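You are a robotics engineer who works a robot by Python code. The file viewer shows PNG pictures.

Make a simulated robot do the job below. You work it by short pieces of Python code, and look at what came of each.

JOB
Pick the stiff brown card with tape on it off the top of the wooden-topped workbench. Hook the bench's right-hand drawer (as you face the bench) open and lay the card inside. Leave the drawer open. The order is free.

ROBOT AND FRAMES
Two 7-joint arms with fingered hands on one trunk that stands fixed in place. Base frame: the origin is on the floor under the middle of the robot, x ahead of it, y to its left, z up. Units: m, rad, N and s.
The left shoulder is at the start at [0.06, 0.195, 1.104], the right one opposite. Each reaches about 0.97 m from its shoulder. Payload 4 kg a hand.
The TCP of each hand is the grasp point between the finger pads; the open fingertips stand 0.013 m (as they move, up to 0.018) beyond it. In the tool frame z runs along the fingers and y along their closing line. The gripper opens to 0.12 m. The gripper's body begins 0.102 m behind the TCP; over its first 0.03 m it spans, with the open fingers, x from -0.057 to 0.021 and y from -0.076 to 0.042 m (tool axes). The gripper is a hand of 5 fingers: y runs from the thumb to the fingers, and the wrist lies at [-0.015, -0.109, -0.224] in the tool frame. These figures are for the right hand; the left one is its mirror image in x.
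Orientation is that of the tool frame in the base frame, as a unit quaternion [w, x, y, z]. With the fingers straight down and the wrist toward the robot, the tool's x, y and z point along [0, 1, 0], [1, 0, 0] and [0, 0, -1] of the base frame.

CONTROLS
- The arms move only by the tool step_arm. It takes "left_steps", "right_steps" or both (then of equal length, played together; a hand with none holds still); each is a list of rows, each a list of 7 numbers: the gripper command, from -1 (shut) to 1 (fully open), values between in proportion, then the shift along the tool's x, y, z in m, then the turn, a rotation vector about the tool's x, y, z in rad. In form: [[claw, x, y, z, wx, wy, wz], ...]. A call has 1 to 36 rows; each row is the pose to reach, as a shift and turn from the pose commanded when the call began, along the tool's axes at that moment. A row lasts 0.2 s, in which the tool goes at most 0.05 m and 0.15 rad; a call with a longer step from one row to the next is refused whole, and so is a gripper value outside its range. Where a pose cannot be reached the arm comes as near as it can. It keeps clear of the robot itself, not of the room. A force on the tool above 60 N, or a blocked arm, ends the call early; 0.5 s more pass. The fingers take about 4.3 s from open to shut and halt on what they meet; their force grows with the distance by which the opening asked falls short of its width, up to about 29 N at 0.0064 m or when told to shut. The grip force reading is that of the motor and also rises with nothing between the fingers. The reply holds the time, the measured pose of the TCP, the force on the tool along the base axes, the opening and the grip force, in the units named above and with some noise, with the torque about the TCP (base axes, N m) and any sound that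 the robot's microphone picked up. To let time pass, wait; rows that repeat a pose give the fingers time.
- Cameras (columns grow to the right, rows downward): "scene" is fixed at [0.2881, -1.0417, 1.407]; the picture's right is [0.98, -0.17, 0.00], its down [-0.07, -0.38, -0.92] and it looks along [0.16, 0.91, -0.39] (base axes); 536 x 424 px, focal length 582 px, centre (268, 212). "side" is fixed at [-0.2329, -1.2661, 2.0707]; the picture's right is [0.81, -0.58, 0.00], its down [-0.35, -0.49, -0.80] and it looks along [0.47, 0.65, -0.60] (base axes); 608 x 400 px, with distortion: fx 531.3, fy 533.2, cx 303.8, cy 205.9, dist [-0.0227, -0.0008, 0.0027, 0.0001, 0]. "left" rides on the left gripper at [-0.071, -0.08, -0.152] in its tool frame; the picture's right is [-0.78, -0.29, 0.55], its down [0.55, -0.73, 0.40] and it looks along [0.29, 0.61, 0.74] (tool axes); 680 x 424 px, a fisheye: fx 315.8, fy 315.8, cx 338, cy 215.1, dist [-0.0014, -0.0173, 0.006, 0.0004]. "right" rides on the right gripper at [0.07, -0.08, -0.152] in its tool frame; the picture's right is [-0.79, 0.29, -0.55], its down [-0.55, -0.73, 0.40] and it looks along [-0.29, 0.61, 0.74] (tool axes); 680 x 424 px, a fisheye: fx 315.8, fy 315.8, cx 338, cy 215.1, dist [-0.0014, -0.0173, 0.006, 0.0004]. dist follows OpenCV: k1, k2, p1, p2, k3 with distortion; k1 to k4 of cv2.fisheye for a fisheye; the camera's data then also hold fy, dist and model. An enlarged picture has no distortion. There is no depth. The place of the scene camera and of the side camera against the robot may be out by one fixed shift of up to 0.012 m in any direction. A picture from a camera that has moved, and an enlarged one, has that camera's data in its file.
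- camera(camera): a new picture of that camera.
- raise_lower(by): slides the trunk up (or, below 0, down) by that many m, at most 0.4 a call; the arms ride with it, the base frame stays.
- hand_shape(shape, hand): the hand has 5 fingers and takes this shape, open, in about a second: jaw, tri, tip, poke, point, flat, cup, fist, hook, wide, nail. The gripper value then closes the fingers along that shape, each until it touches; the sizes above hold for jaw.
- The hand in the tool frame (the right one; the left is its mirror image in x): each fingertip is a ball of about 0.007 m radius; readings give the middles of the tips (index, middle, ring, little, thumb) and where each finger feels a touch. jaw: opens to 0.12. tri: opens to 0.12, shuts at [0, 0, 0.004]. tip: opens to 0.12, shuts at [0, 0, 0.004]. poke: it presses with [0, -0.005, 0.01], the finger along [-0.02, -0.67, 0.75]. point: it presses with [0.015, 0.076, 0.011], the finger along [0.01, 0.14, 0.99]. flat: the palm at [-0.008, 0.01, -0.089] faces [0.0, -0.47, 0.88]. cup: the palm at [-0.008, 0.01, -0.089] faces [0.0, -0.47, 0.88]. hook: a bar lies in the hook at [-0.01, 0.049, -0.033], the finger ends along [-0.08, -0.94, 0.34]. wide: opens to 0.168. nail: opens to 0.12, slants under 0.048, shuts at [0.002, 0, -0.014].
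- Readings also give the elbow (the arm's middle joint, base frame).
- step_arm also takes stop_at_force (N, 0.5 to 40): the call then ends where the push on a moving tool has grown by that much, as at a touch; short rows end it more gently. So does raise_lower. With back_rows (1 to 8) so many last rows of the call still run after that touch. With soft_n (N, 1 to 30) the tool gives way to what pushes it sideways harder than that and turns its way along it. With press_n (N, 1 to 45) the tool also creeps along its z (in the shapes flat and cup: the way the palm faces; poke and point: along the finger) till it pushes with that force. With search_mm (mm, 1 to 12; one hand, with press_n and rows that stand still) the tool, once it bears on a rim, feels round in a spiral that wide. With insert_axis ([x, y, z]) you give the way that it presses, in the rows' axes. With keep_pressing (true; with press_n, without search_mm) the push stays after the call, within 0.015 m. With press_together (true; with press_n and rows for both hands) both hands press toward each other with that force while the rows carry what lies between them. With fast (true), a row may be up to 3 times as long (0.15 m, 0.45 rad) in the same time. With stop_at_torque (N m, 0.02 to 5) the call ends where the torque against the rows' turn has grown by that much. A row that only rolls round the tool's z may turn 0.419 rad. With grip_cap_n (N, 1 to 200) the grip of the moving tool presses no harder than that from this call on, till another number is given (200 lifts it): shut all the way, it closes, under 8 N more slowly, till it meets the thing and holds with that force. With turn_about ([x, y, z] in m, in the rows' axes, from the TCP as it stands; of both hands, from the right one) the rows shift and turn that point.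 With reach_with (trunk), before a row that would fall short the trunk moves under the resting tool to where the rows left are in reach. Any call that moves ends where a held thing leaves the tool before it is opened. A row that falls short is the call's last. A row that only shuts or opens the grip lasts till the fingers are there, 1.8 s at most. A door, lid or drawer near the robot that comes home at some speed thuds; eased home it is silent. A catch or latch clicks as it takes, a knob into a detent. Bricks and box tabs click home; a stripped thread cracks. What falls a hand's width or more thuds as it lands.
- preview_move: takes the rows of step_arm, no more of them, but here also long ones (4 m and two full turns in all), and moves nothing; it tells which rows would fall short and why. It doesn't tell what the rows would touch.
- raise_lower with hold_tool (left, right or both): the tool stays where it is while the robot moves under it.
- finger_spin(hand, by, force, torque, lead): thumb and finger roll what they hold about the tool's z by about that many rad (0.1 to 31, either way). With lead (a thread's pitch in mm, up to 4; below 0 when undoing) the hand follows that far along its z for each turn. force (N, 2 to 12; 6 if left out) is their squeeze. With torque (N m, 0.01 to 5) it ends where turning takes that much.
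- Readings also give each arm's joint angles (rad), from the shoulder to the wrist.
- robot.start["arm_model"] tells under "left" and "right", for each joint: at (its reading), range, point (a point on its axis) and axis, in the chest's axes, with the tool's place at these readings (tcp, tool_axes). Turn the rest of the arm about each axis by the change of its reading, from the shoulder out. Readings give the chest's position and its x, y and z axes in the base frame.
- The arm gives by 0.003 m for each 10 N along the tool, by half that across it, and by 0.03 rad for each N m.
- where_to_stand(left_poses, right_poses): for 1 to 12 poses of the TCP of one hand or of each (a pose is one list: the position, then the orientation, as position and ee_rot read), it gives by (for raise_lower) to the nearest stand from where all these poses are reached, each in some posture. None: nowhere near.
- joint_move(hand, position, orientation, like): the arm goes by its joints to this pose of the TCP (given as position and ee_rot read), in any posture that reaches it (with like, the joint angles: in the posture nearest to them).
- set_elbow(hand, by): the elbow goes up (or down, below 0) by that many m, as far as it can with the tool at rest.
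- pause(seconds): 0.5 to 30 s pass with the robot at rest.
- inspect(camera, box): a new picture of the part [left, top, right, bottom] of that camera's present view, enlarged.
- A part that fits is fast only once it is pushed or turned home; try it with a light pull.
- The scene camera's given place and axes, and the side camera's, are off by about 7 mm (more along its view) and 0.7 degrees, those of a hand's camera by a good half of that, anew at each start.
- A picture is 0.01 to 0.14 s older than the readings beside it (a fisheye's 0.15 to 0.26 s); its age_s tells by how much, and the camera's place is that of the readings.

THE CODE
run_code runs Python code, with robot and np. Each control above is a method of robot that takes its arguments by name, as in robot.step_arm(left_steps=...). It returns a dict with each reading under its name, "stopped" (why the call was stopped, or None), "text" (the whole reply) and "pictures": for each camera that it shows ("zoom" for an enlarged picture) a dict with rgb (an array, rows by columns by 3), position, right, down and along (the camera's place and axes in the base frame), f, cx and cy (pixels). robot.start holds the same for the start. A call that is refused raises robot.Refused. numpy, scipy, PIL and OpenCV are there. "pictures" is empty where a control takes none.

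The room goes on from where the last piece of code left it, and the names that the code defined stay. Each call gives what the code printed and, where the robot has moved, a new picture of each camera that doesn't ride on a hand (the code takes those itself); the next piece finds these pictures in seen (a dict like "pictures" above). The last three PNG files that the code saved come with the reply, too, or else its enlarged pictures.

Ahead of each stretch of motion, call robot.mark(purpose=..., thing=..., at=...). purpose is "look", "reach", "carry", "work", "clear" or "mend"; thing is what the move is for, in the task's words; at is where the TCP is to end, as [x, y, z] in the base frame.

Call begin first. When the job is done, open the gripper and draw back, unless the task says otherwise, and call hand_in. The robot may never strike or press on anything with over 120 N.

Request:
begin()

```text
The code runs in /workdir/runs/start0.
time_s: 0.0
left_position: [0.6536, 0.0877, 1.1296]
left_ee_rot: [0.001, 0.708, 0.707, 0.0]
left_wrist_force: [-0.9, 0.4, 0.0]
left_ft_torque: [-0.04, 0.01, 0.03]
left_finger_gap: 0.1198
left_finger_force: 0.0
left_shape: jaw
left_fingertips: [[-0.0069, 0.0672, 0.005], [0.0115, 0.0668, 0.0056], [0.0287, 0.0679, -0.0002], [0.0428, 0.0688, -0.0178], [-0.0003, -0.0673, 0.0019]]
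left_joint angles: [-0.197, 0.375, 0.269, 1.763, -1.002, 0.756, 0.977]
left_elbow: [0.2203, 0.2588, 1.4103]
right_position: [0.456, -0.2655, 1.0605]
right_ee_rot: [-0.001, 0.708, 0.707, -0.001]
right_wrist_force: [-0.1, 0.2, 0.3]
right_ft_torque: [0.02, 0.0, -0.02]
right_finger_gap: 0.1197
right_finger_force: 0.0
right_shape: jaw
right_fingertips: [[0.0061, 0.0673, 0.0053], [-0.0109, 0.0671, 0.0058], [-0.029, 0.0674, 0.0002], [-0.0428, 0.0689, -0.0184], [-0.0006, -0.0673, 0.0023]]
right_joint angles: [0.614, -0.269, 0.649, 2.442, -0.552, 0.309, 0.428]
right_elbow: [0.0193, -0.2606, 1.45]
trunk travel left (down, up): [-0.526, 0.064]
chest position: [0.0017, 0.0004, 1.1031]
chest axes: [[1.0, -0.0004, -0.0014], [0.0004, 1.0, 0.0003], [0.0014, -0.0003, 1.0]]
at 0 s; pictures: scene, side
```

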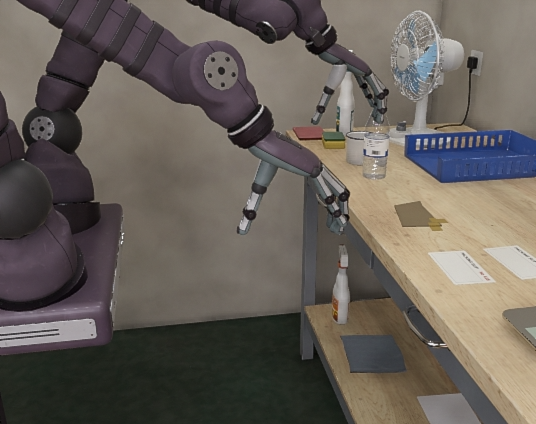

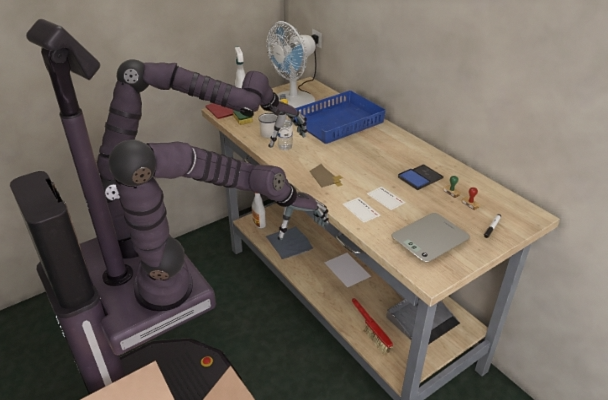

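```python
from PIL import Image
import json
print(robot.start.keys())
print(robot.start['arm_model'])
for k,p in robot.start['pictures'].items():
    print(k,{a:b for a,b in p.items() if a!='rgb'})
def save(p,name): Image.fromarray(np.asarray(p['rgb']).astype(np.uint8)).save(name)
z1=robot.inspect(camera='scene',box=[370,180,470,260]); 
print(z1['text'])
z2=robot.inspect(camera='side',box=[290,145,390,215])
z3=robot.inspect(camera='scene',box=[330,220,530,400])
for i,z in enumerate([z1,z2,z3]):
    p=z['pictures']['zoom']; print(p['rgb'].shape,{a:b for a,b in p.items() if a!='rgb'}); save(p,f'z{i}.png')
```

```text
dict_keys(['stopped', 'text', 'time_s', 'left_position', 'left_ee_rot', 'left_wrist_force', 'left_ft_torque', 'left_finger_gap', 'left_finger_force', 'left_shape', 'left_fingertips', 'left_joint angles', 'left_elbow', 'right_position', 'right_ee_rot', 'right_wrist_force', 'right_ft_torque', 'right_finger_gap', 'right_finger_force', 'right_shape', 'right_fingertips', 'right_joint angles', 'right_elbow', 'trunk travel left (down, up)', 'chest position', 'chest axes', 'pictures', 'arm_model'])
{'left': {'at': [-0.19705, 0.37525, 0.26843, 1.76191, -1.00269, 0.75503, 0.97791], 'range': [[-2.25147, 2.25147], [-1.46608, 2.05949], [-2.56563, 2.56563], [0.03491, 2.56563], [-2.86234, 2.86234], [-2.00713, 2.00713], [-3.00197, 3.00197]], 'point': [[0.0587, 0.1379, -0.1558], [0.0585, 0.1949, 0.0003], [0.0963, 0.2215, 0.0953], [0.2159, 0.2637, 0.3102], [0.3194, 0.2048, 0.3027], [0.5414, 0.1043, 0.2513], [0.5837, 0.1042, 0.1955]], 'axis': [[-0.0013, 0.3431, 0.9393], [0.1962, 0.9211, -0.3362], [-0.3582, -0.2519, -0.899], [0.4313, 0.8094, -0.3986], [-0.7449, 0.5687, 0.3488], [0.6611, 0.559, 0.5005], [-0.6039, 0.0007, 0.7971]], 'slides': [False, False, False, False, False, False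, False], 'tcp': [0.6506, 0.0891, 0.0279], 'tool_axes': [[0.0001, 1.0, -0.0007], [1.0, -0.0001, 0.0026], [0.0026, -0.0007, -1.0]]}, 'right': {'at': [0.61453, -0.26808, 0.64891, 2.44119, -0.55083, 0.30927, 0.42795], 'range': [[-2.25147, 2.25147], [-1.46608, 2.05949], [-2.56563, 2.56563], [0.03491, 2.56563], [-2.86234, 2.86234], [-2.00713, 2.00713], [-3.00197, 3.00197]], 'point': [[0.0587, -0.1374, -0.1557], [0.0585, -0.1943, 0.0004], [0.0355, -0.2141, 0.1017], [0.0185, -0.2611, 0.3461], [0.1314, -0.252, 0.3085], [0.3442, -0.2804, 0.1822], [0.3864, -0.2804, 0.1264]], 'axis': [[0.0013, 0.3427, -0.9395], [0.5762, 0.7676, 0.2808], [-0.2177, -0.187, 0.958], [-0.017, 0.9821, 0.1878], [0.7954, 0.1271, -0.5926], [-0.3317, 0.9097, -0.25], [0.6032, 0.0007, -0.7976]], 'slides': [False, False, False, False, False, False, False], 'tcp': [0.4532, -0.2653, -0.0413], 'tool_axes': [[-0.0007, 1.0, 0.0003], [1.0, 0.0007, 0.0017], [0.0017, 0.0003, -1.0]]}}
scene {'position': array([ 0.2881, -1.0417,  1.407 ]), 'right': array([ 0.9848, -0.1735,  0.    ]), 'down': array([-0.0668, -0.3792, -0.9229]), 'along': array([ 0.1601,  0.9089, -0.385 ]), 'f': 582.5, 'cx': 268.0, 'cy': 212.0, 'age_s': 0.056}
right {'position': array([ 0.3756, -0.1943,  1.2108]), 'right': array([ 0.2908, -0.7845,  0.5477]), 'down': array([-0.7356, -0.5494, -0.3964]), 'along': array([ 0.6119, -0.2876, -0.7369]), 'f': 315.8, 'cx': 338.0, 'cy': 215.1, 'fy': 315.8, 'dist': array([-0.0014, -0.0173,  0.006 ,  0.0004]), 'model': 'fisheye', 'age_s': 0.161}
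left {'position': array([0.5744, 0.0186, 1.2821]), 'right': array([-0.2909, -0.7853, -0.5466]), 'down': array([-0.735 ,  0.5491, -0.3978]), 'along': array([ 0.6125,  0.286 , -0.7369]), 'f': 315.8, 'cx': 338.0, 'cy': 215.1, 'fy': 315.8, 'dist': array([-0.0014, -0.0173,  0.006 ,  0.0004]), 'model': 'fisheye', 'age_s': 0.23}
side {'position': array([-0.2329, -1.2661,  2.0707]), 'right': array([ 0.8119, -0.5838,  0.    ]), 'down': array([-0.3517, -0.4891, -0.7982]), 'along': array([ 0.466 ,  0.6481, -0.6024]), 'f': 531.3, 'cx': 303.8, 'cy': 205.9, 'fy': 533.2, 'dist': array([-0.0227, -0.0008,  0.0027,  0.0001,  0.    ]), 'model': 'radial', 'age_s': 0.033}
5.30 times; it has an f, cx and cy of its own
(424, 536, 3) {'position': array([ 0.2881, -1.0417,  1.407 ]), 'right': array([ 0.9848, -0.1735,  0.    ]), 'down': array([-0.0668, -0.3792, -0.9229]), 'along': array([ 0.1601,  0.9089, -0.385 ]), 'f': 3087.1, 'cx': -537.6, 'cy': 169.6, 'age_s': 0.056}
(397, 608, 3) {'position': array([-0.2329, -1.2661,  2.0707]), 'right': array([ 0.8119, -0.5838,  0.    ]), 'down': array([-0.3517, -0.4891, -0.7982]), 'along': array([ 0.466 ,  0.6481, -0.6024]), 'f': 3016.2, 'cx': 98.1, 'cy': 345.1, 'age_s': 0.033}
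(424, 536, 3) {'position': array([ 0.2881, -1.0417,  1.407 ]), 'right': array([ 0.9848, -0.1735,  0.    ]), 'down': array([-0.0668, -0.3792, -0.9229]), 'along': array([ 0.1601,  0.9089, -0.385 ]), 'f': 1372.0, 'cx': -95.3, 'cy': -18.8, 'age_s': 0.056}
at 0 s; pictures: z0.png, z1.png, z2.png
```

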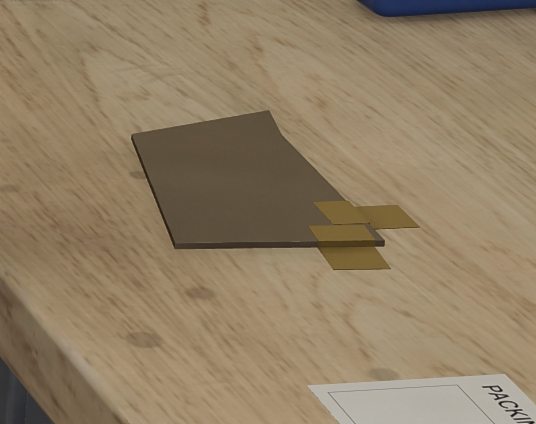

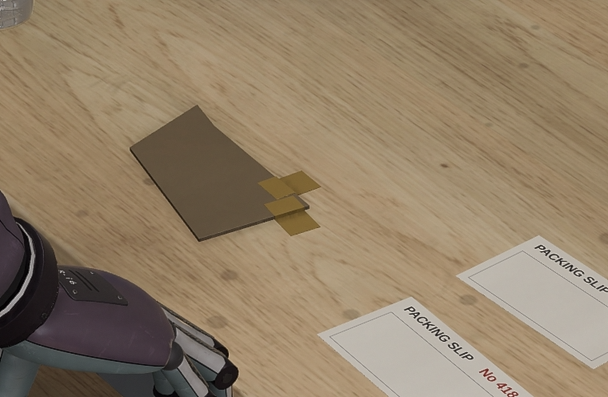

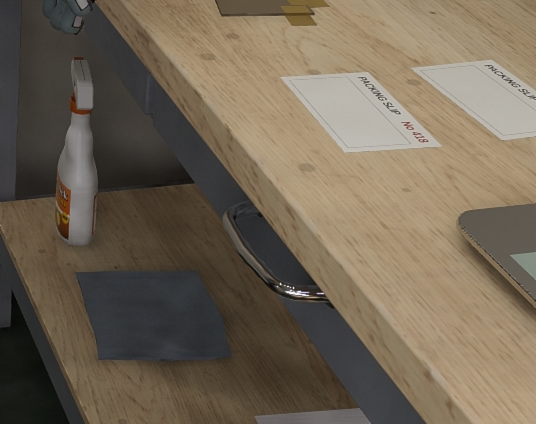

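```python
pl=robot.camera(camera='left')['pictures']['left']; pr=robot.camera(camera='right')['pictures']['right']
save(pl,'l.png'); save(pr,'r.png')
z4=robot.inspect(camera='side',box=[200,100,460,330]); save(z4['pictures']['zoom'],'z4.png')
```

```text
at 0 s; pictures: l.png, r.png, z4.png
```

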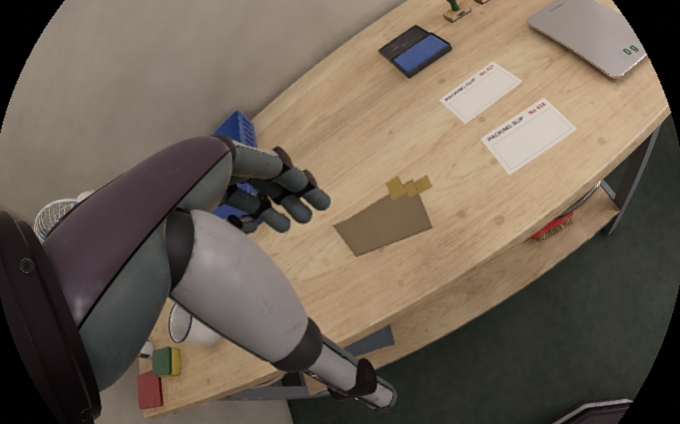

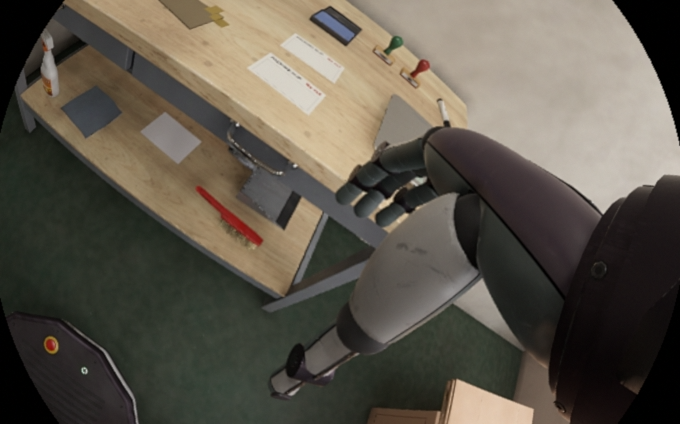

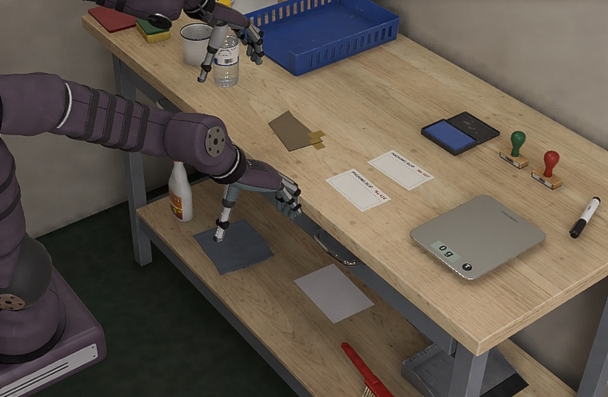

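```python
zl=robot.inspect(camera='left',box=[325,165,445,265])['pictures']['zoom']; save(zl,'zl.png')
zr=robot.inspect(camera='right',box=[210,105,320,190])['pictures']['zoom']; save(zr,'zr.png')
zr2=robot.inspect(camera='right',box=[80,0,400,280])['pictures']['zoom']; save(zr2,'zr2.png')
for p in (zl,zr,zr2): print(p['rgb'].shape,{a:b for a,b in p.items() if a!='rgb'})
```

```text
(680, 680, 3) {'position': array([0.5744, 0.0186, 1.2821]), 'right': array([-0.2909, -0.7853, -0.5466]), 'down': array([-0.735 ,  0.5491, -0.3978]), 'along': array([ 0.6125,  0.286 , -0.7369]), 'f': 1712.0, 'cx': 71.0, 'cy': 340.6, 'age_s': 0.23}
(680, 680, 3) {'position': array([ 0.3756, -0.1943,  1.2108]), 'right': array([ 0.2908, -0.7845,  0.5477]), 'down': array([-0.7356, -0.5494, -0.3964]), 'along': array([ 0.6119, -0.2876, -0.7369]), 'f': 1731.5, 'cx': 778.9, 'cy': 743.7, 'age_s': 0.161}
(680, 680, 3) {'position': array([ 0.3756, -0.1943,  1.2108]), 'right': array([ 0.2908, -0.7845,  0.5477]), 'down': array([-0.7356, -0.5494, -0.3964]), 'along': array([ 0.6119, -0.2876, -0.7369]), 'f': 405.9, 'cx': 582.8, 'cy': 526.6, 'age_s': 0.161}
at 0 s; pictures: zl.png, zr.png, zr2.png
```

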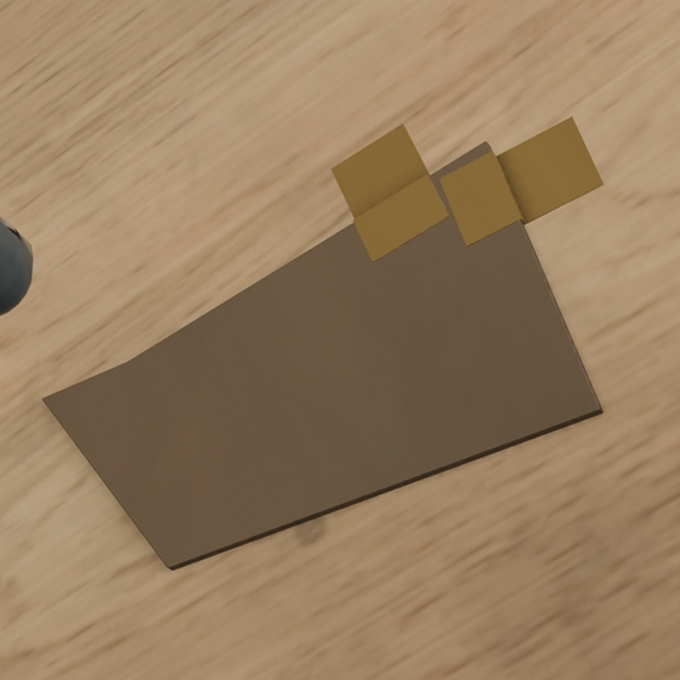

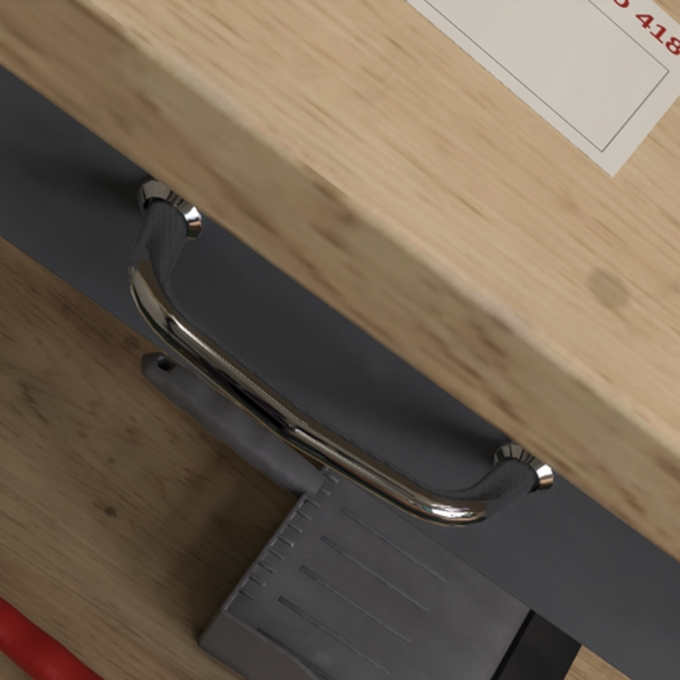

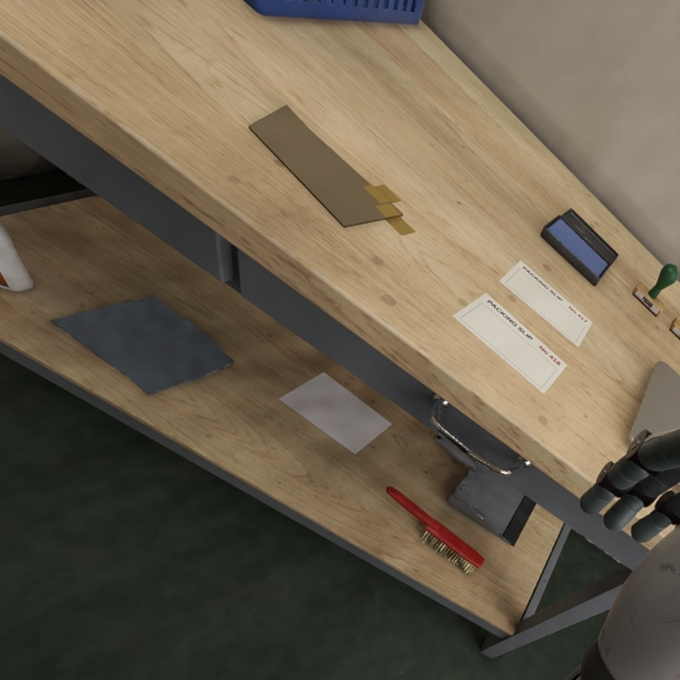

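```python
import cv2
from scipy.spatial.transform import Rotation as R
def ray(p,u,v):
    fy=p.get('fy',p['f'])
    if 'dist' in p and p.get('model') in('fisheye','radial'):
        K=np.array([[p['f'],0,p['cx']],[0,fy,p['cy']],[0,0,1.]])
        pt=np.array([[[u,v]]],float)
        if p['model']=='fisheye': x,y=cv2.fisheye.undistortPoints(pt,K,np.array(p['dist'],float))[0,0]
        else: x,y=cv2.undistortPoints(pt,K,np.array(p['dist'],float))[0,0]
    else: x=(u-p['cx'])/p['f']; y=(v-p['cy'])/fy
    d=x*np.array(p['right'])+y*np.array(p['down'])+np.array(p['along'])
    return np.array(p['position'],float),d/np.linalg.norm(d)
def proj(p,X):
    X=np.array(X,float); d=X-np.array(p['position'])
    c=np.array([d@p['right'],d@p['down'],d@p['along']])
    fy=p.get('fy',p['f'])
    K=np.array([[p['f'],0,p['cx']],[0,fy,p['cy']],[0,0,1.]])
    if p.get('model')=='fisheye':
        return cv2.fisheye.projectPoints(c.reshape(1,1,3),np.zeros(3),np.zeros(3),K,np.array(p['dist'],float))[0][0,0]
    if p.get('model')=='radial':
        return cv2.projectPoints(c.reshape(1,1,3),np.zeros(3),np.zeros(3),K,np.array(p['dist'],float))[0][0,0]
    return np.array([p['cx']+p['f']*c[0]/c[2],p['cy']+fy*c[1]/c[2]])
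def tri(obs):
    A=np.zeros((3,3));b=np.zeros(3);rs=[]
    for p,(u,v) in obs:
        o,d=ray(p,u,v);M=np.eye(3)-np.outer(d,d);A+=M;b+=M@o;rs.append((o,d))
    X=np.linalg.solve(A,b)
    return X,[round(float(np.linalg.norm(np.cross(X-o,d))),4) for o,d in rs]
def onz(p,u,v,z):
    o,d=ray(p,u,v);return o+d*(z-o[2])/d[2]
np.set_printoptions(precision=4,suppress=True)
Z1=z1['pictures']['zoom'];Z2=z2['pictures']['zoom'];Z3=z3['pictures']['zoom'];Z4=z4['pictures']['zoom']
C={'A':[(132,135),(130,149),(171,567),(249,126)],
'B':[(269,111),(197,105),(43,399),(287,106)],
'C':[(384,240),(309,205),(487,142),(402,213)],
'D':[(175,243),(198,237),(601,409),(344,224)],
't1':[(419,227),(321,186),(404,124),(400,201)],
't2':[(390,268),(320,228),(572,117),(415,232)],
't3':[(334,269),(291,236),(604,184),(402,235)]}
for k,v in C.items():
    o=list(zip([Z1,Z2,zl,zr2],v))
    print(k,*tri(o),'| hands',*tri(o[2:]),'| fixed',*tri(o[:2]))
```

```text
A [0.8121 0.1645 0.8956] [0.0093, 0.0127, 0.0033, 0.0017] | hands [0.8116 0.1652 0.8937] [0.002, 0.002] | fixed [0.8108 0.1598 0.8994] [0.011, 0.011]
B [0.8864 0.1834 0.8942] [0.0099, 0.0126, 0.0024, 0.0034] | hands [0.8906 0.1861 0.8882] [0.0019, 0.0019] | fixed [0.8857 0.1815 0.897 ] [0.0112, 0.0112]
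C [0.8694 0.0338 0.8968] [0.0087, 0.0124, 0.0014, 0.0026] | hands [0.8693 0.0338 0.8942] [0.0005, 0.0005] | fixed [0.8722 0.0363 0.8968] [0.0106, 0.0106]
D [0.7827 0.0454 0.8983] [0.0089, 0.0129, 0.0027, 0.0014] | hands [0.7804 0.0452 0.8978] [0.0006, 0.0006] | fixed [0.7857 0.0477 0.898 ] [0.0109, 0.0109]
t1 [0.8937 0.0504 0.8932] [0.0088, 0.0128, 0.0009, 0.0037] | hands [0.896  0.0509 0.8881] [0.0009, 0.0009] | fixed [0.8967 0.0537 0.8933] [0.0107, 0.0107]
t2 [0.8617 0.0117 0.8941] [0.0083, 0.0118, 0.0009, 0.0029] | hands [0.8627 0.0119 0.8905] [0.0007, 0.0007] | fixed [0.8631 0.0125 0.8952] [0.01, 0.01]
t3 [0.8387 0.0147 0.8946] [0.0084, 0.0122, 0.0017, 0.0023] | hands [0.8383 0.0147 0.8922] [0.0, 0.0] | fixed [0.8408 0.0161 0.8953] [0.0103, 0.0103]
at 0 s; pictures: none, as the robot has not moved
```

```python
def zoom(cam,box,name=None):
    p=robot.inspect(camera=cam,box=box)['pictures']['zoom']
    if name: save(p,name)
    return p
hl=zoom('left',[530,150,630,250],'hl.png')
hs=zoom('scene',[385,290,475,360],'hs.png')
hd=zoom('side',[300,210,400,280],'hd.png')
```

```text
at 0 s; pictures: hl.png, hs.png, hd.png
```

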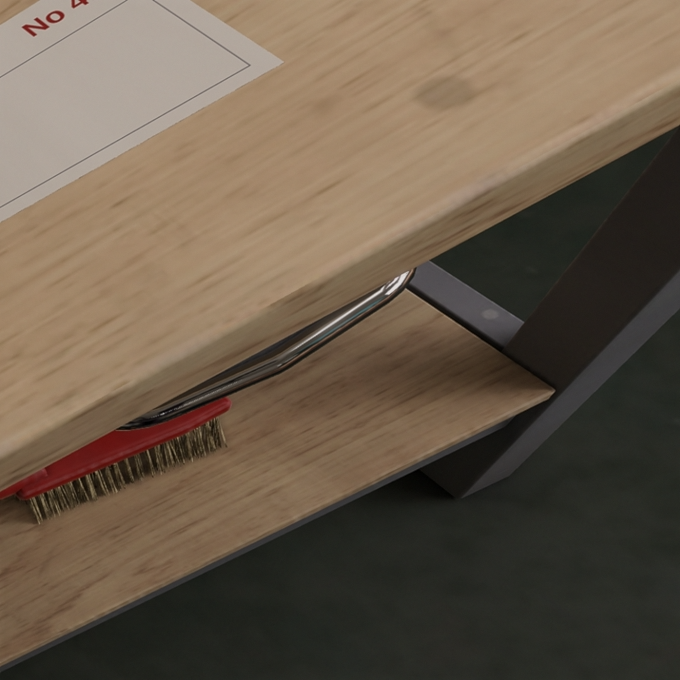

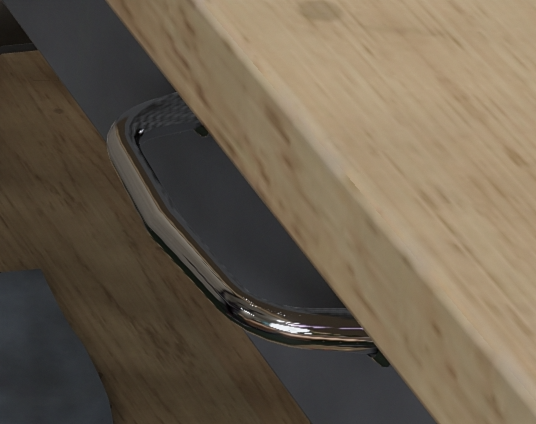

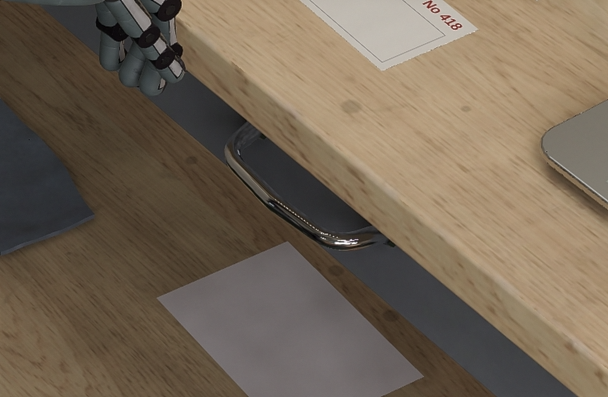

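```python
base={'scene':robot.start['pictures']['scene'],'side':robot.start['pictures']['side'],'left':pl,'right':pr}
def projN(p,X):
    d=X-np.array(p['position']); c=np.stack([d@p['right'],d@p['down'],d@p['along']],-1)
    return np.stack([p['cx']+p['f']*c[...,0]/c[...,2],p['cy']+p.get('fy',p['f'])*c[...,1]/c[...,2]],-1),c[...,2]
def ortho(p,z,x0,x1,y0,y1,res):
    xs=np.arange(x1,x0,-res); ys=np.arange(y1,y0,-res)
    X=np.stack([*np.meshgrid(xs,ys,indexing='ij'),np.full((len(xs),len(ys)),z)],-1)
    uv,dp=projN(p,X); uv[dp<0]=-1e4
    return cv2.remap(np.asarray(p['rgb']).astype(np.uint8),uv[...,0].astype(np.float32),uv[...,1].astype(np.float32),cv2.INTER_LINEAR)
def zoom_at(cam,X,half,name=None,p=None):
    p=p or robot.camera(camera=cam)['pictures'][cam]
    u,v=proj(p,X); H,W=p['rgb'].shape[:2]
    u=min(max(u,half),W-half); v=min(max(v,half),H-half)
    return zoom(cam,[int(u-half),int(v-half),int(u+half),int(v+half)],name)
W={c:zoom_at(c,[0.83,-0.05,0.89],{'scene':110,'side':75,'left':150,'right':110}[c],p=base[c]) for c in base}
O={c:ortho(W[c],0.892,0.62,1.12,-0.4,0.3,0.001) for c in base}
Image.fromarray(np.vstack([np.hstack([O['scene'],O['side']]),np.hstack([O['left'],O['right']])])).save('o.png')
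```

```text
at 0 s; pictures: o.png
```

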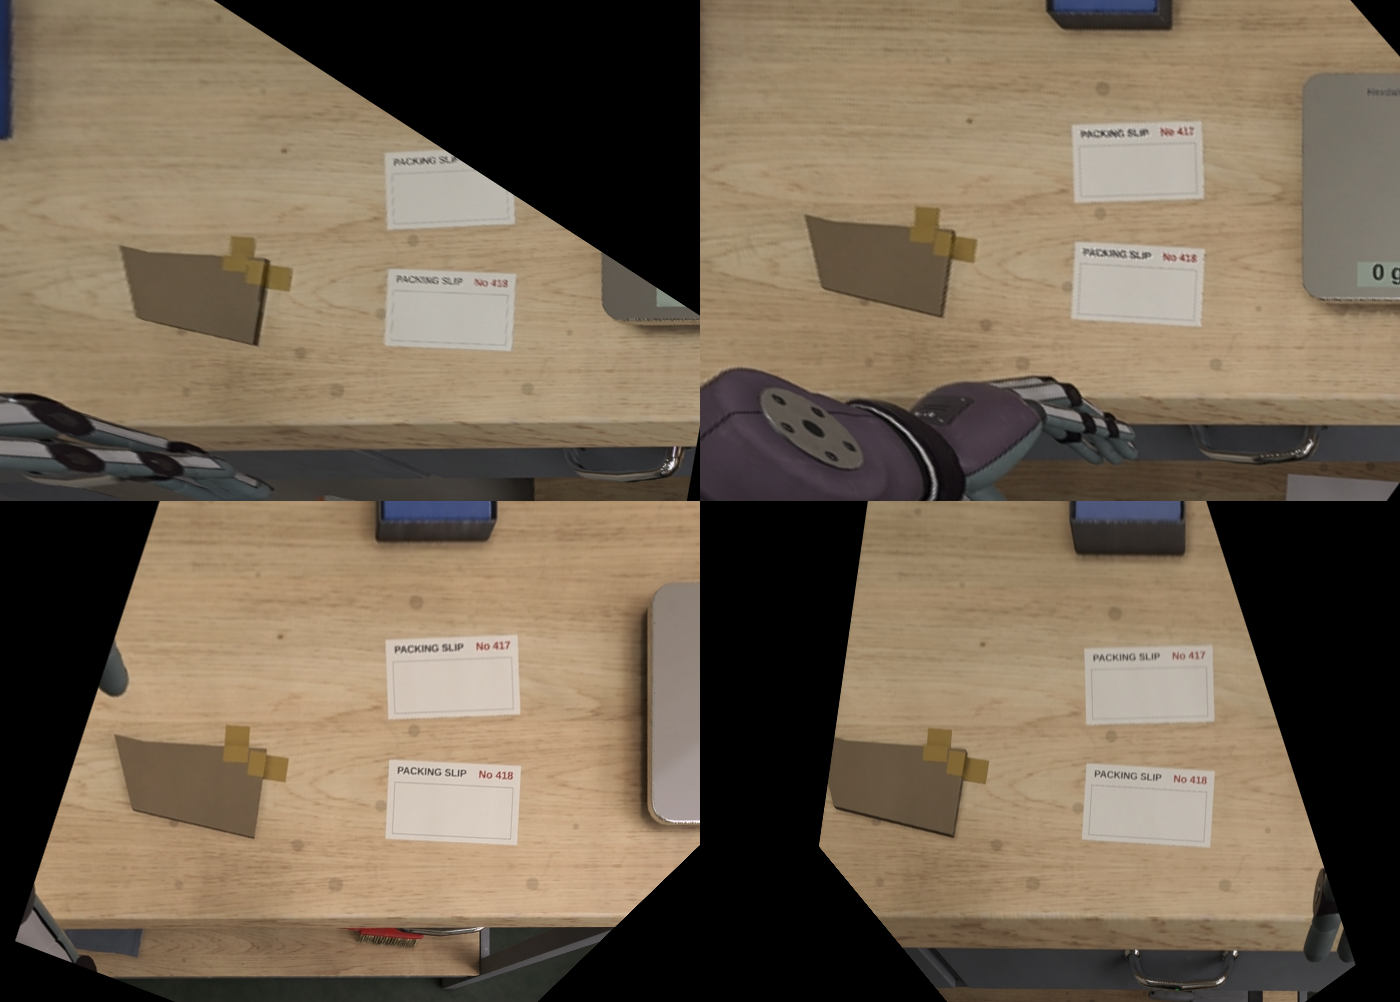

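```python
t1=zoom_at('scene',[0.865,0.04,0.893],22,'t1.png',base['scene'])
t2=zoom_at('left',[0.865,0.04,0.893],32,'t2.png',base['left'])
t3=zoom('scene',[225,130,365,245],'t3.png')
```

```text
at 0 s; pictures: t1.png, t2.png, t3.png
```

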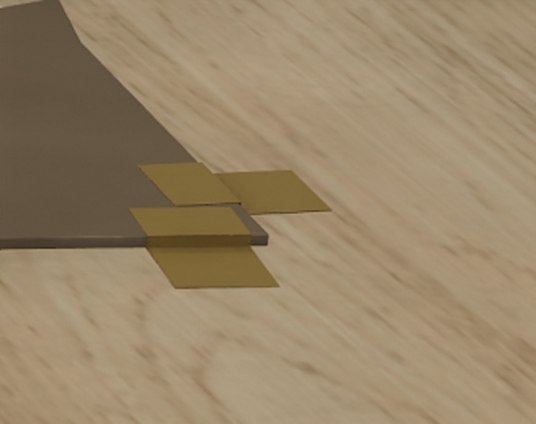

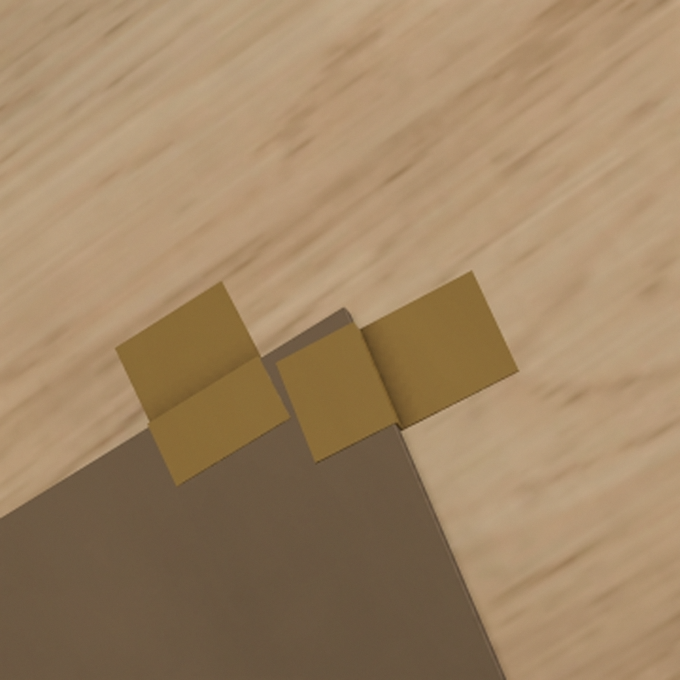

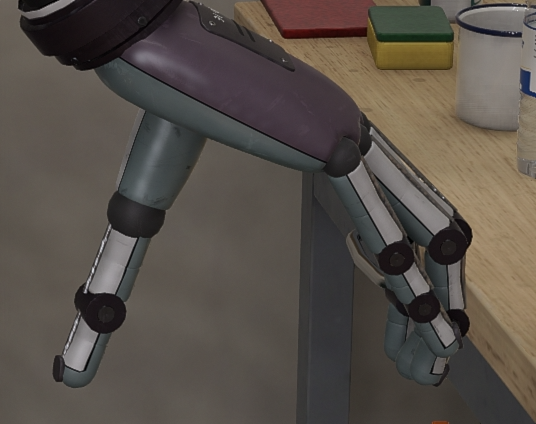

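```python
from scipy.optimize import least_squares
def hp(im):
    g=cv2.cvtColor(im,cv2.COLOR_RGB2GRAY).astype(np.float32)
    return cv2.GaussianBlur(g,(0,0),1.3)-cv2.GaussianBlur(g,(0,0),8)
G={c:hp(O[c]) for c in O}
pts=[(280,137),(416,102),(413,231),(381,305),(298,345),(335,384),(532,384),(179,384),(387,141),(517,136),(389,218),(519,213),(389,260),(520,266),(386,338),(516,344),(420,146),(495,146),(425,272),(495,274),(575,326),(286,280),(215,170),(330,200)]
OBS=[]
for (u,v) in pts:
    T=G['left'][v-14:v+15,u-14:u+15]; ob={}
    for c in O:
        du,dv={'left':(0,0),'right':(0,3),'scene':(0,10),'side':(-13,-17)}[c]
        S=G[c][v+dv-26:v+dv+27,u+du-26:u+du+27]
        if (O[c][v+dv-26:v+dv+27,u+du-26:u+du+27].sum(-1)==0).any(): continue
        r=cv2.matchTemplate(S,T,cv2.TM_CCOEFF_NORMED); _,m,_,(a,b)=cv2.minMaxLoc(r)
        if m<0.75 or a in(0,24) or b in(0,24): continue
        sa=0.5*(r[b,a-1]-r[b,a+1])/(r[b,a-1]-2*r[b,a]+r[b,a+1]); sb=0.5*(r[b-1,a]-r[b+1,a])/(r[b-1,a]-2*r[b,a]+r[b+1,a])
        uu=u+du+a+sa-12; vv=v+dv+b+sb-12
        X=np.array([1.12-vv*.001,0.3-uu*.001,0.892]); ob[c]=(W[c],projN(W[c],X)[0])
    if len(ob)>=3: OBS.append((ob,True))
    print((u,v),list(ob))
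a=zoom('side',[255,220,415,360],'a.png'); b=zoom('right',[40,60,280,260],'b.png'); c_=zoom('scene',[320,300,500,424],'c.png')
```

```text
(280, 137) ['scene', 'side', 'left', 'right']
(416, 102) ['side', 'left', 'right']
(413, 231) ['scene', 'side', 'left', 'right']
(381, 305) ['scene', 'side', 'left', 'right']
(298, 345) ['scene', 'side', 'left', 'right']
(335, 384) ['scene', 'left', 'right']
(532, 384) ['scene', 'side', 'left', 'right']
(179, 384) ['scene', 'side', 'left']
(387, 141) ['side', 'left', 'right']
(517, 136) ['side', 'left']
(389, 218) ['scene', 'side', 'left', 'right']
(519, 213) ['side', 'left', 'right']
(389, 260) ['scene', 'side', 'left', 'right']
(520, 266) ['scene', 'side', 'left', 'right']
(386, 338) ['scene', 'side', 'left', 'right']
(516, 344) ['scene', 'side', 'left', 'right']
(420, 146) ['side', 'left', 'right']
(495, 146) ['side', 'left', 'right']
(425, 272) ['scene', 'side', 'left', 'right']
(495, 274) ['scene', 'side', 'left', 'right']
(575, 326) ['scene', 'side', 'left', 'right']
(286, 280) ['scene', 'side', 'left', 'right']
(215, 170) ['scene', 'side', 'left', 'right']
(330, 200) ['scene', 'side', 'left', 'right']
at 0 s; pictures: a.png, b.png, c.png
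```

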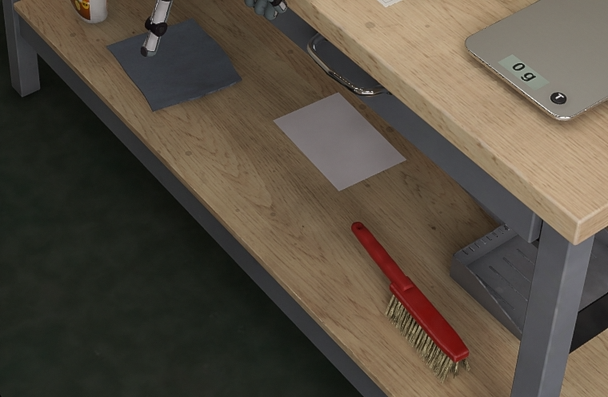

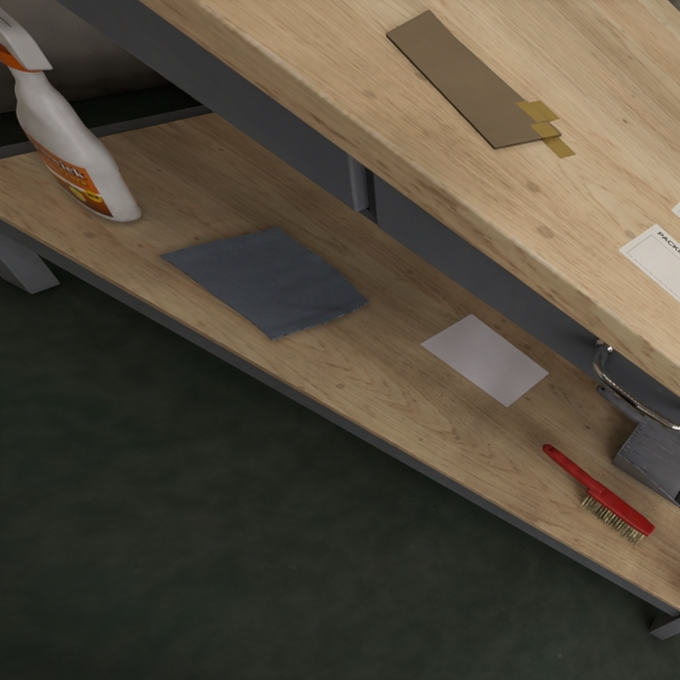

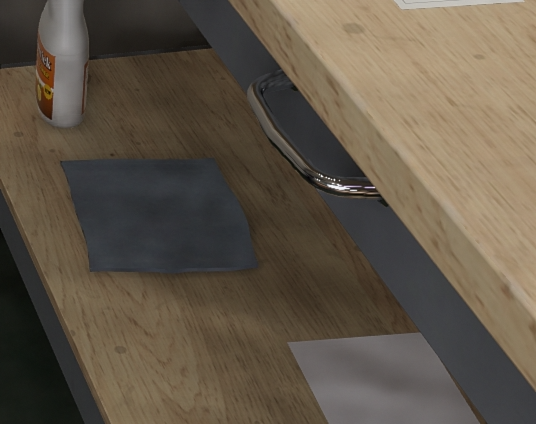

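```python
from PIL import ImageDraw
def Rq(q): return R.from_quat([q[1],q[2],q[3],q[0]])
def tips(r,h): return np.array(r[h+'_position'])+Rq(r[h+'_ee_rot']).apply(np.array(r[h+'_fingertips']))
def draw_tips(p,P,rad=0.007):
    im=Image.fromarray(np.asarray(p['rgb']).astype(np.uint8)); d=ImageDraw.Draw(im)
    for X in P:
        v=X-p['position']; n=v/np.linalg.norm(v); e1=np.cross(n,[0.3,0.2,1]);e1/=np.linalg.norm(e1);e2=np.cross(n,e1)
        if v@p['along']<=0: continue
        q=[tuple(proj(p,X+rad*(np.cos(t)*e1+np.sin(t)*e2))) for t in np.linspace(0,2*np.pi,25)]
        d.line(q,fill=(255,0,0))
    return im
s=robot.start; TL=tips(s,'left');TR=tips(s,'right')
FZ={}
for nm,cam,X,half,P in [('Lt','left',TL[4],35,TL),('Li','left',TL[1],45,TL),('Rt','right',TR[4],35,TR),('Ri','right',TR[1],45,TR),('sLt','scene',TL[4],20,TL),('sLi','scene',TL[1],20,TL),('sRt','scene',TR[4],20,TR),('sRi','scene',TR[1],20,TR),('dLt','side',TL[4],16,TL),('dLi','side',TL[1],16,TL),('dRt','side',TR[4],16,TR),('dRi','side',TR[1],16,TR)]:
    FZ[nm]=(zoom_at(cam,X,half,p=base[cam]),P)
def sheet(ims,n,name):
    w=max(i.size[0] for i in ims);h=max(i.size[1] for i in ims);rows=(len(ims)+n-1)//n
    S=Image.new('RGB',(w*n,h*rows))
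    for k,i in enumerate(ims): S.paste(i,((k%n)*w,(k//n)*h))
    S.save(name)
ks=list(FZ)
for j in range(3): sheet([draw_tips(*FZ[k]) for k in ks[4*j:4*j+4]],2,f'f{j}.png')
```

```text
at 0 s; pictures: f0.png, f1.png, f2.png
```

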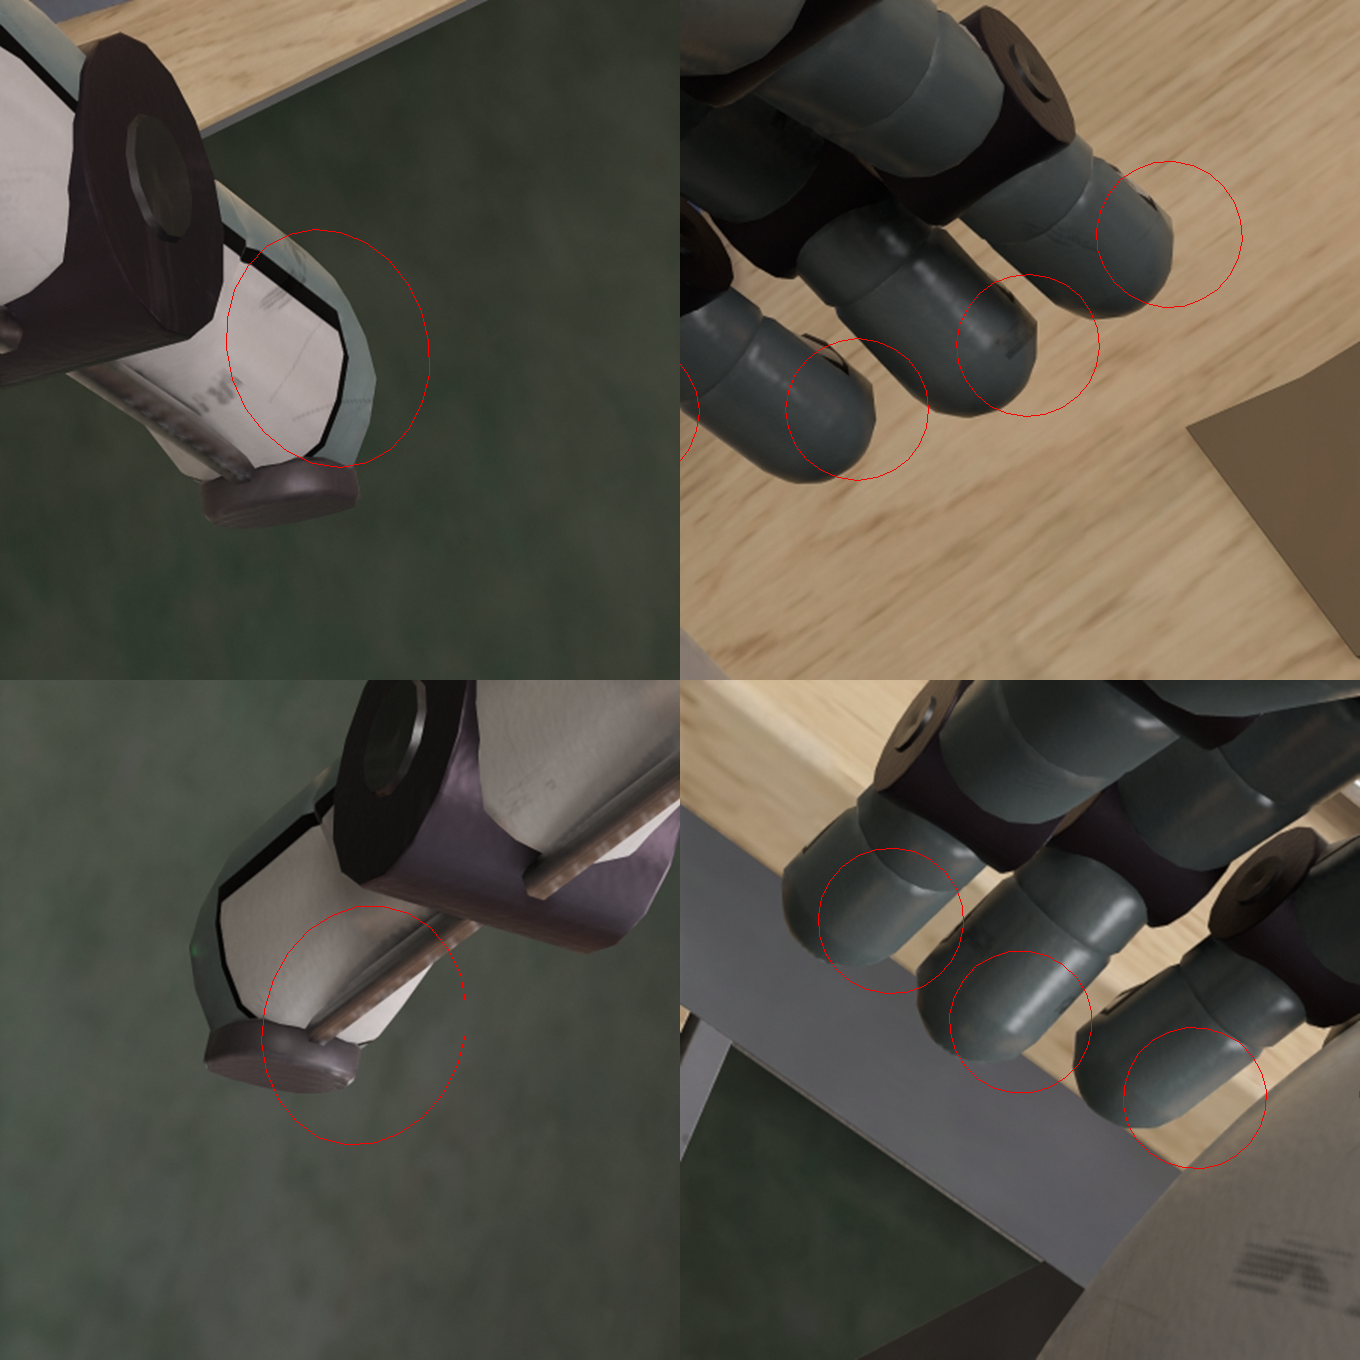

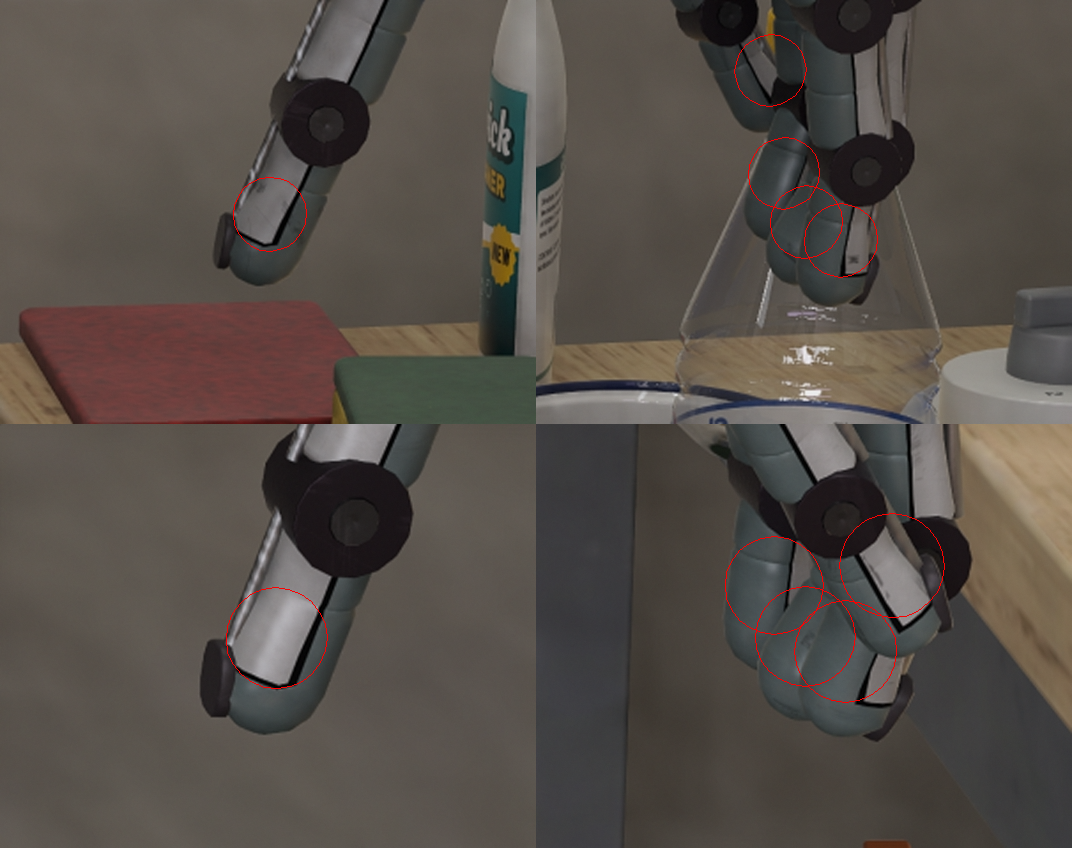

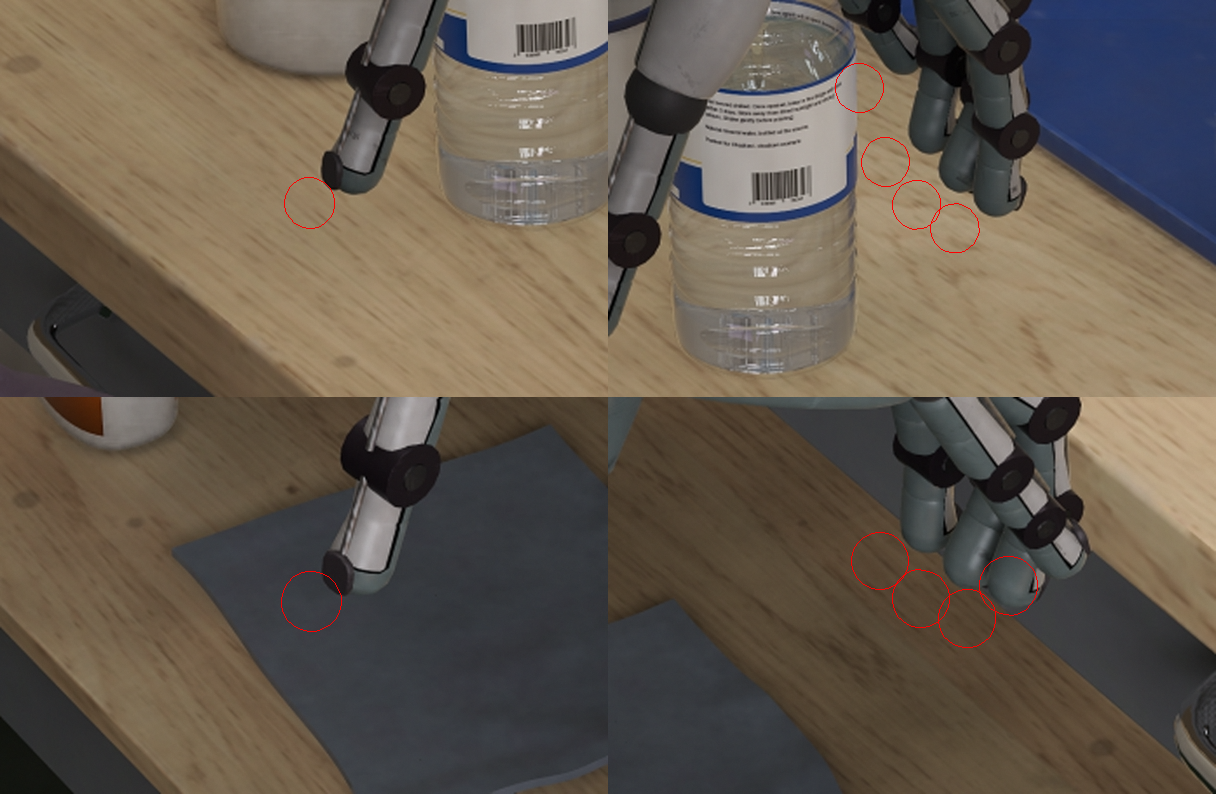

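```python
KN=[('left','Lt',TL[4],(270,365)),('left','Li',TL[0],(422,248)),('left','Li',TL[1],(287,347)),('left','Li',TL[2],(126,413)),
('right','Rt',TR[4],(296,260)),('right','Ri',TR[0],(173,215)),('right','Ri',TR[1],(307,311)),('right','Ri',TR[2],(464,379)),
('scene','sLt',TL[4],(265,249)),('scene','sLi',TL[0],(297,270)),('scene','sLi',TL[1],(264,250)),('scene','sRt',TR[4],(276,261)),('scene','sRi',TR[2],(310,262)),('scene','sRi',TR[3],(355,180)),('scene','sRi',TR[1],(270,246)),
('side','dLt',TL[4],(354,169)),('side','dLi',TL[0],(390,191)),('side','dLi',TL[1],(354,167)),('side','dLi',TL[2],(324,128)),('side','dRt',TR[4],(364,169)),('side','dRi',TR[0],(320,127)),('side','dRi',TR[1],(362,162)),('side','dRi',TR[2],(407,182))]
SH=[{'side':(a,(274,120)),'right':(b,(421,344)),'scene':(c_,(289,342))},
{'side':(a,(339,93)),'right':(b,(471,314)),'scene':(c_,(422,333))},
{'side':(a,(406,160)),'right':(b,(548,372))},{'side':(a,(339,190)),'right':(b,(507,406))},
{'side':(a,(106,46)),'right':(b,(161,256)),'scene':(c_,(61,161))},
{'side':(a,(153,109)),'right':(b,(272,338)),'scene':(c_,(90,269))}]
cams=['scene','side','left','right']
def corr(p,dx):
    q=dict(p); Rr=R.from_rotvec(dx[3:]); q['position']=np.array(p['position'])+dx[:3]
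    for k in('right','down','along'): q[k]=Rr.apply(np.array(p[k]))
    return q
X0=[tri(list(o.values()))[0] for o,_ in OBS]; S0=[tri(list(o.values()))[0] for o in SH]
def unpack(x):
    D={c:x[6*i:6*i+6] for i,c in enumerate(cams)}; zt=x[24]; zs=x[25]
    P=x[26:26+2*len(X0)].reshape(-1,2); S=x[26+2*len(X0):].reshape(-1,2)
    return D,zt,zs,P,S
def res(x):
    D,zt,zs,P,S=unpack(x); r=[]
    def e(c,p,uv,X,sig):
        q=corr(p,D[c]); w,dp=projN(q,np.array(X)); r.extend((w-np.array(uv))/p['f']*dp/sig)
    for (o,_),xy in zip(OBS,P):
        for c,(p,uv) in o.items(): e(c,p,uv,[*xy,zt],0.0006)
    for k,(o,xy) in enumerate(zip(SH,S)):
        for c,(p,uv) in o.items(): e(c,p,uv,[*xy,zs+(0.003 if k>3 else 0)],0.0015)
    for c,nm,X,uv in KN: e(c,FZ[nm][0],uv,X,0.001)
    for c in cams:
        h=c in('left','right'); r.extend(D[c][:3]/(0.003 if h else 0.008)); r.extend(D[c][3:]/np.radians(0.35 if h else 0.6))
    return np.array(r)
x0=np.r_[np.zeros(24),0.892,np.mean([s_[2] for s_ in S0]),np.array(X0)[:,:2].ravel(),np.array(S0)[:,:2].ravel()]
sol=least_squares(res,x0,loss='soft_l1',x_scale=0.01); D,zt,zs,_,_=unpack(sol.x)
print(D,zt,zs,np.std(sol.fun),np.abs(sol.fun).max())
cov=np.linalg.inv(sol.jac.T@sol.jac); print('sd zt',cov[24,24]**.5)
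DT={h:np.r_[Rq(s[h+'_ee_rot']).inv().apply(D[h][:3]),Rq(s[h+'_ee_rot']).inv().apply(D[h][3:])] for h in('left','right')}
def fix(p,c,r=None):
    if c in('scene','side') or r is None: return corr(p,D[c])
    Q=Rq(r[c+'_ee_rot']); return corr(p,np.r_[Q.apply(DT[c][:3]),Q.apply(DT[c][3:])])
for k,v in C.items():
    print(k,*tri(list(zip([fix(Z1,'scene'),fix(Z2,'side'),fix(zl,'left'),fix(zr2,'right')],v))))
print('mid',*tri([(fix(zr,'right'),(293,428)),(fix(hl,'left'),(277,360)),(fix(hd,'side'),(273,203)),(fix(hs,'scene'),(160,220))]))
```

```text
{'scene': array([-0.0019,  0.0087, -0.0032,  0.0056, -0.0013, -0.0049]), 'side': array([-0.0066,  0.0013, -0.0039, -0.0009,  0.0034,  0.0027]), 'left': array([ 0.0008, -0.003 , -0.004 ,  0.0015,  0.0065, -0.0043]), 'right': array([-0.0046, -0.0048,  0.0035, -0.0001, -0.0033,  0.007 ])} 0.899784186852235 0.24108877179191923 0.40609752818030803 1.5948760220580949
sd zt 0.0008498207124559287
A [0.8015 0.1577 0.9018] [0.0002, 0.0006, 0.0007, 0.0008]
B [0.8736 0.1752 0.9013] [0.0002, 0.0002, 0.0006, 0.0005]
C [0.8584 0.0295 0.9022] [0.0003, 0.0005, 0.0008, 0.0008]
D [0.7737 0.0416 0.9031] [0.0009, 0.0005, 0.0009, 0.001]
t1 [0.882  0.0456 0.8989] [0.0004, 0.0008, 0.0006, 0.001]
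t2 [0.8511 0.008  0.8992] [0.0005, 0.0006, 0.0002, 0.0003]
t3 [0.8285 0.011  0.8997] [0.0002, 0.0003, 0.0008, 0.0006]
mid [ 0.7113 -0.1803  0.7988] [0.0006, 0.0002, 0.0013, 0.0012]
at 0 s; pictures: none, as the robot has not moved
```

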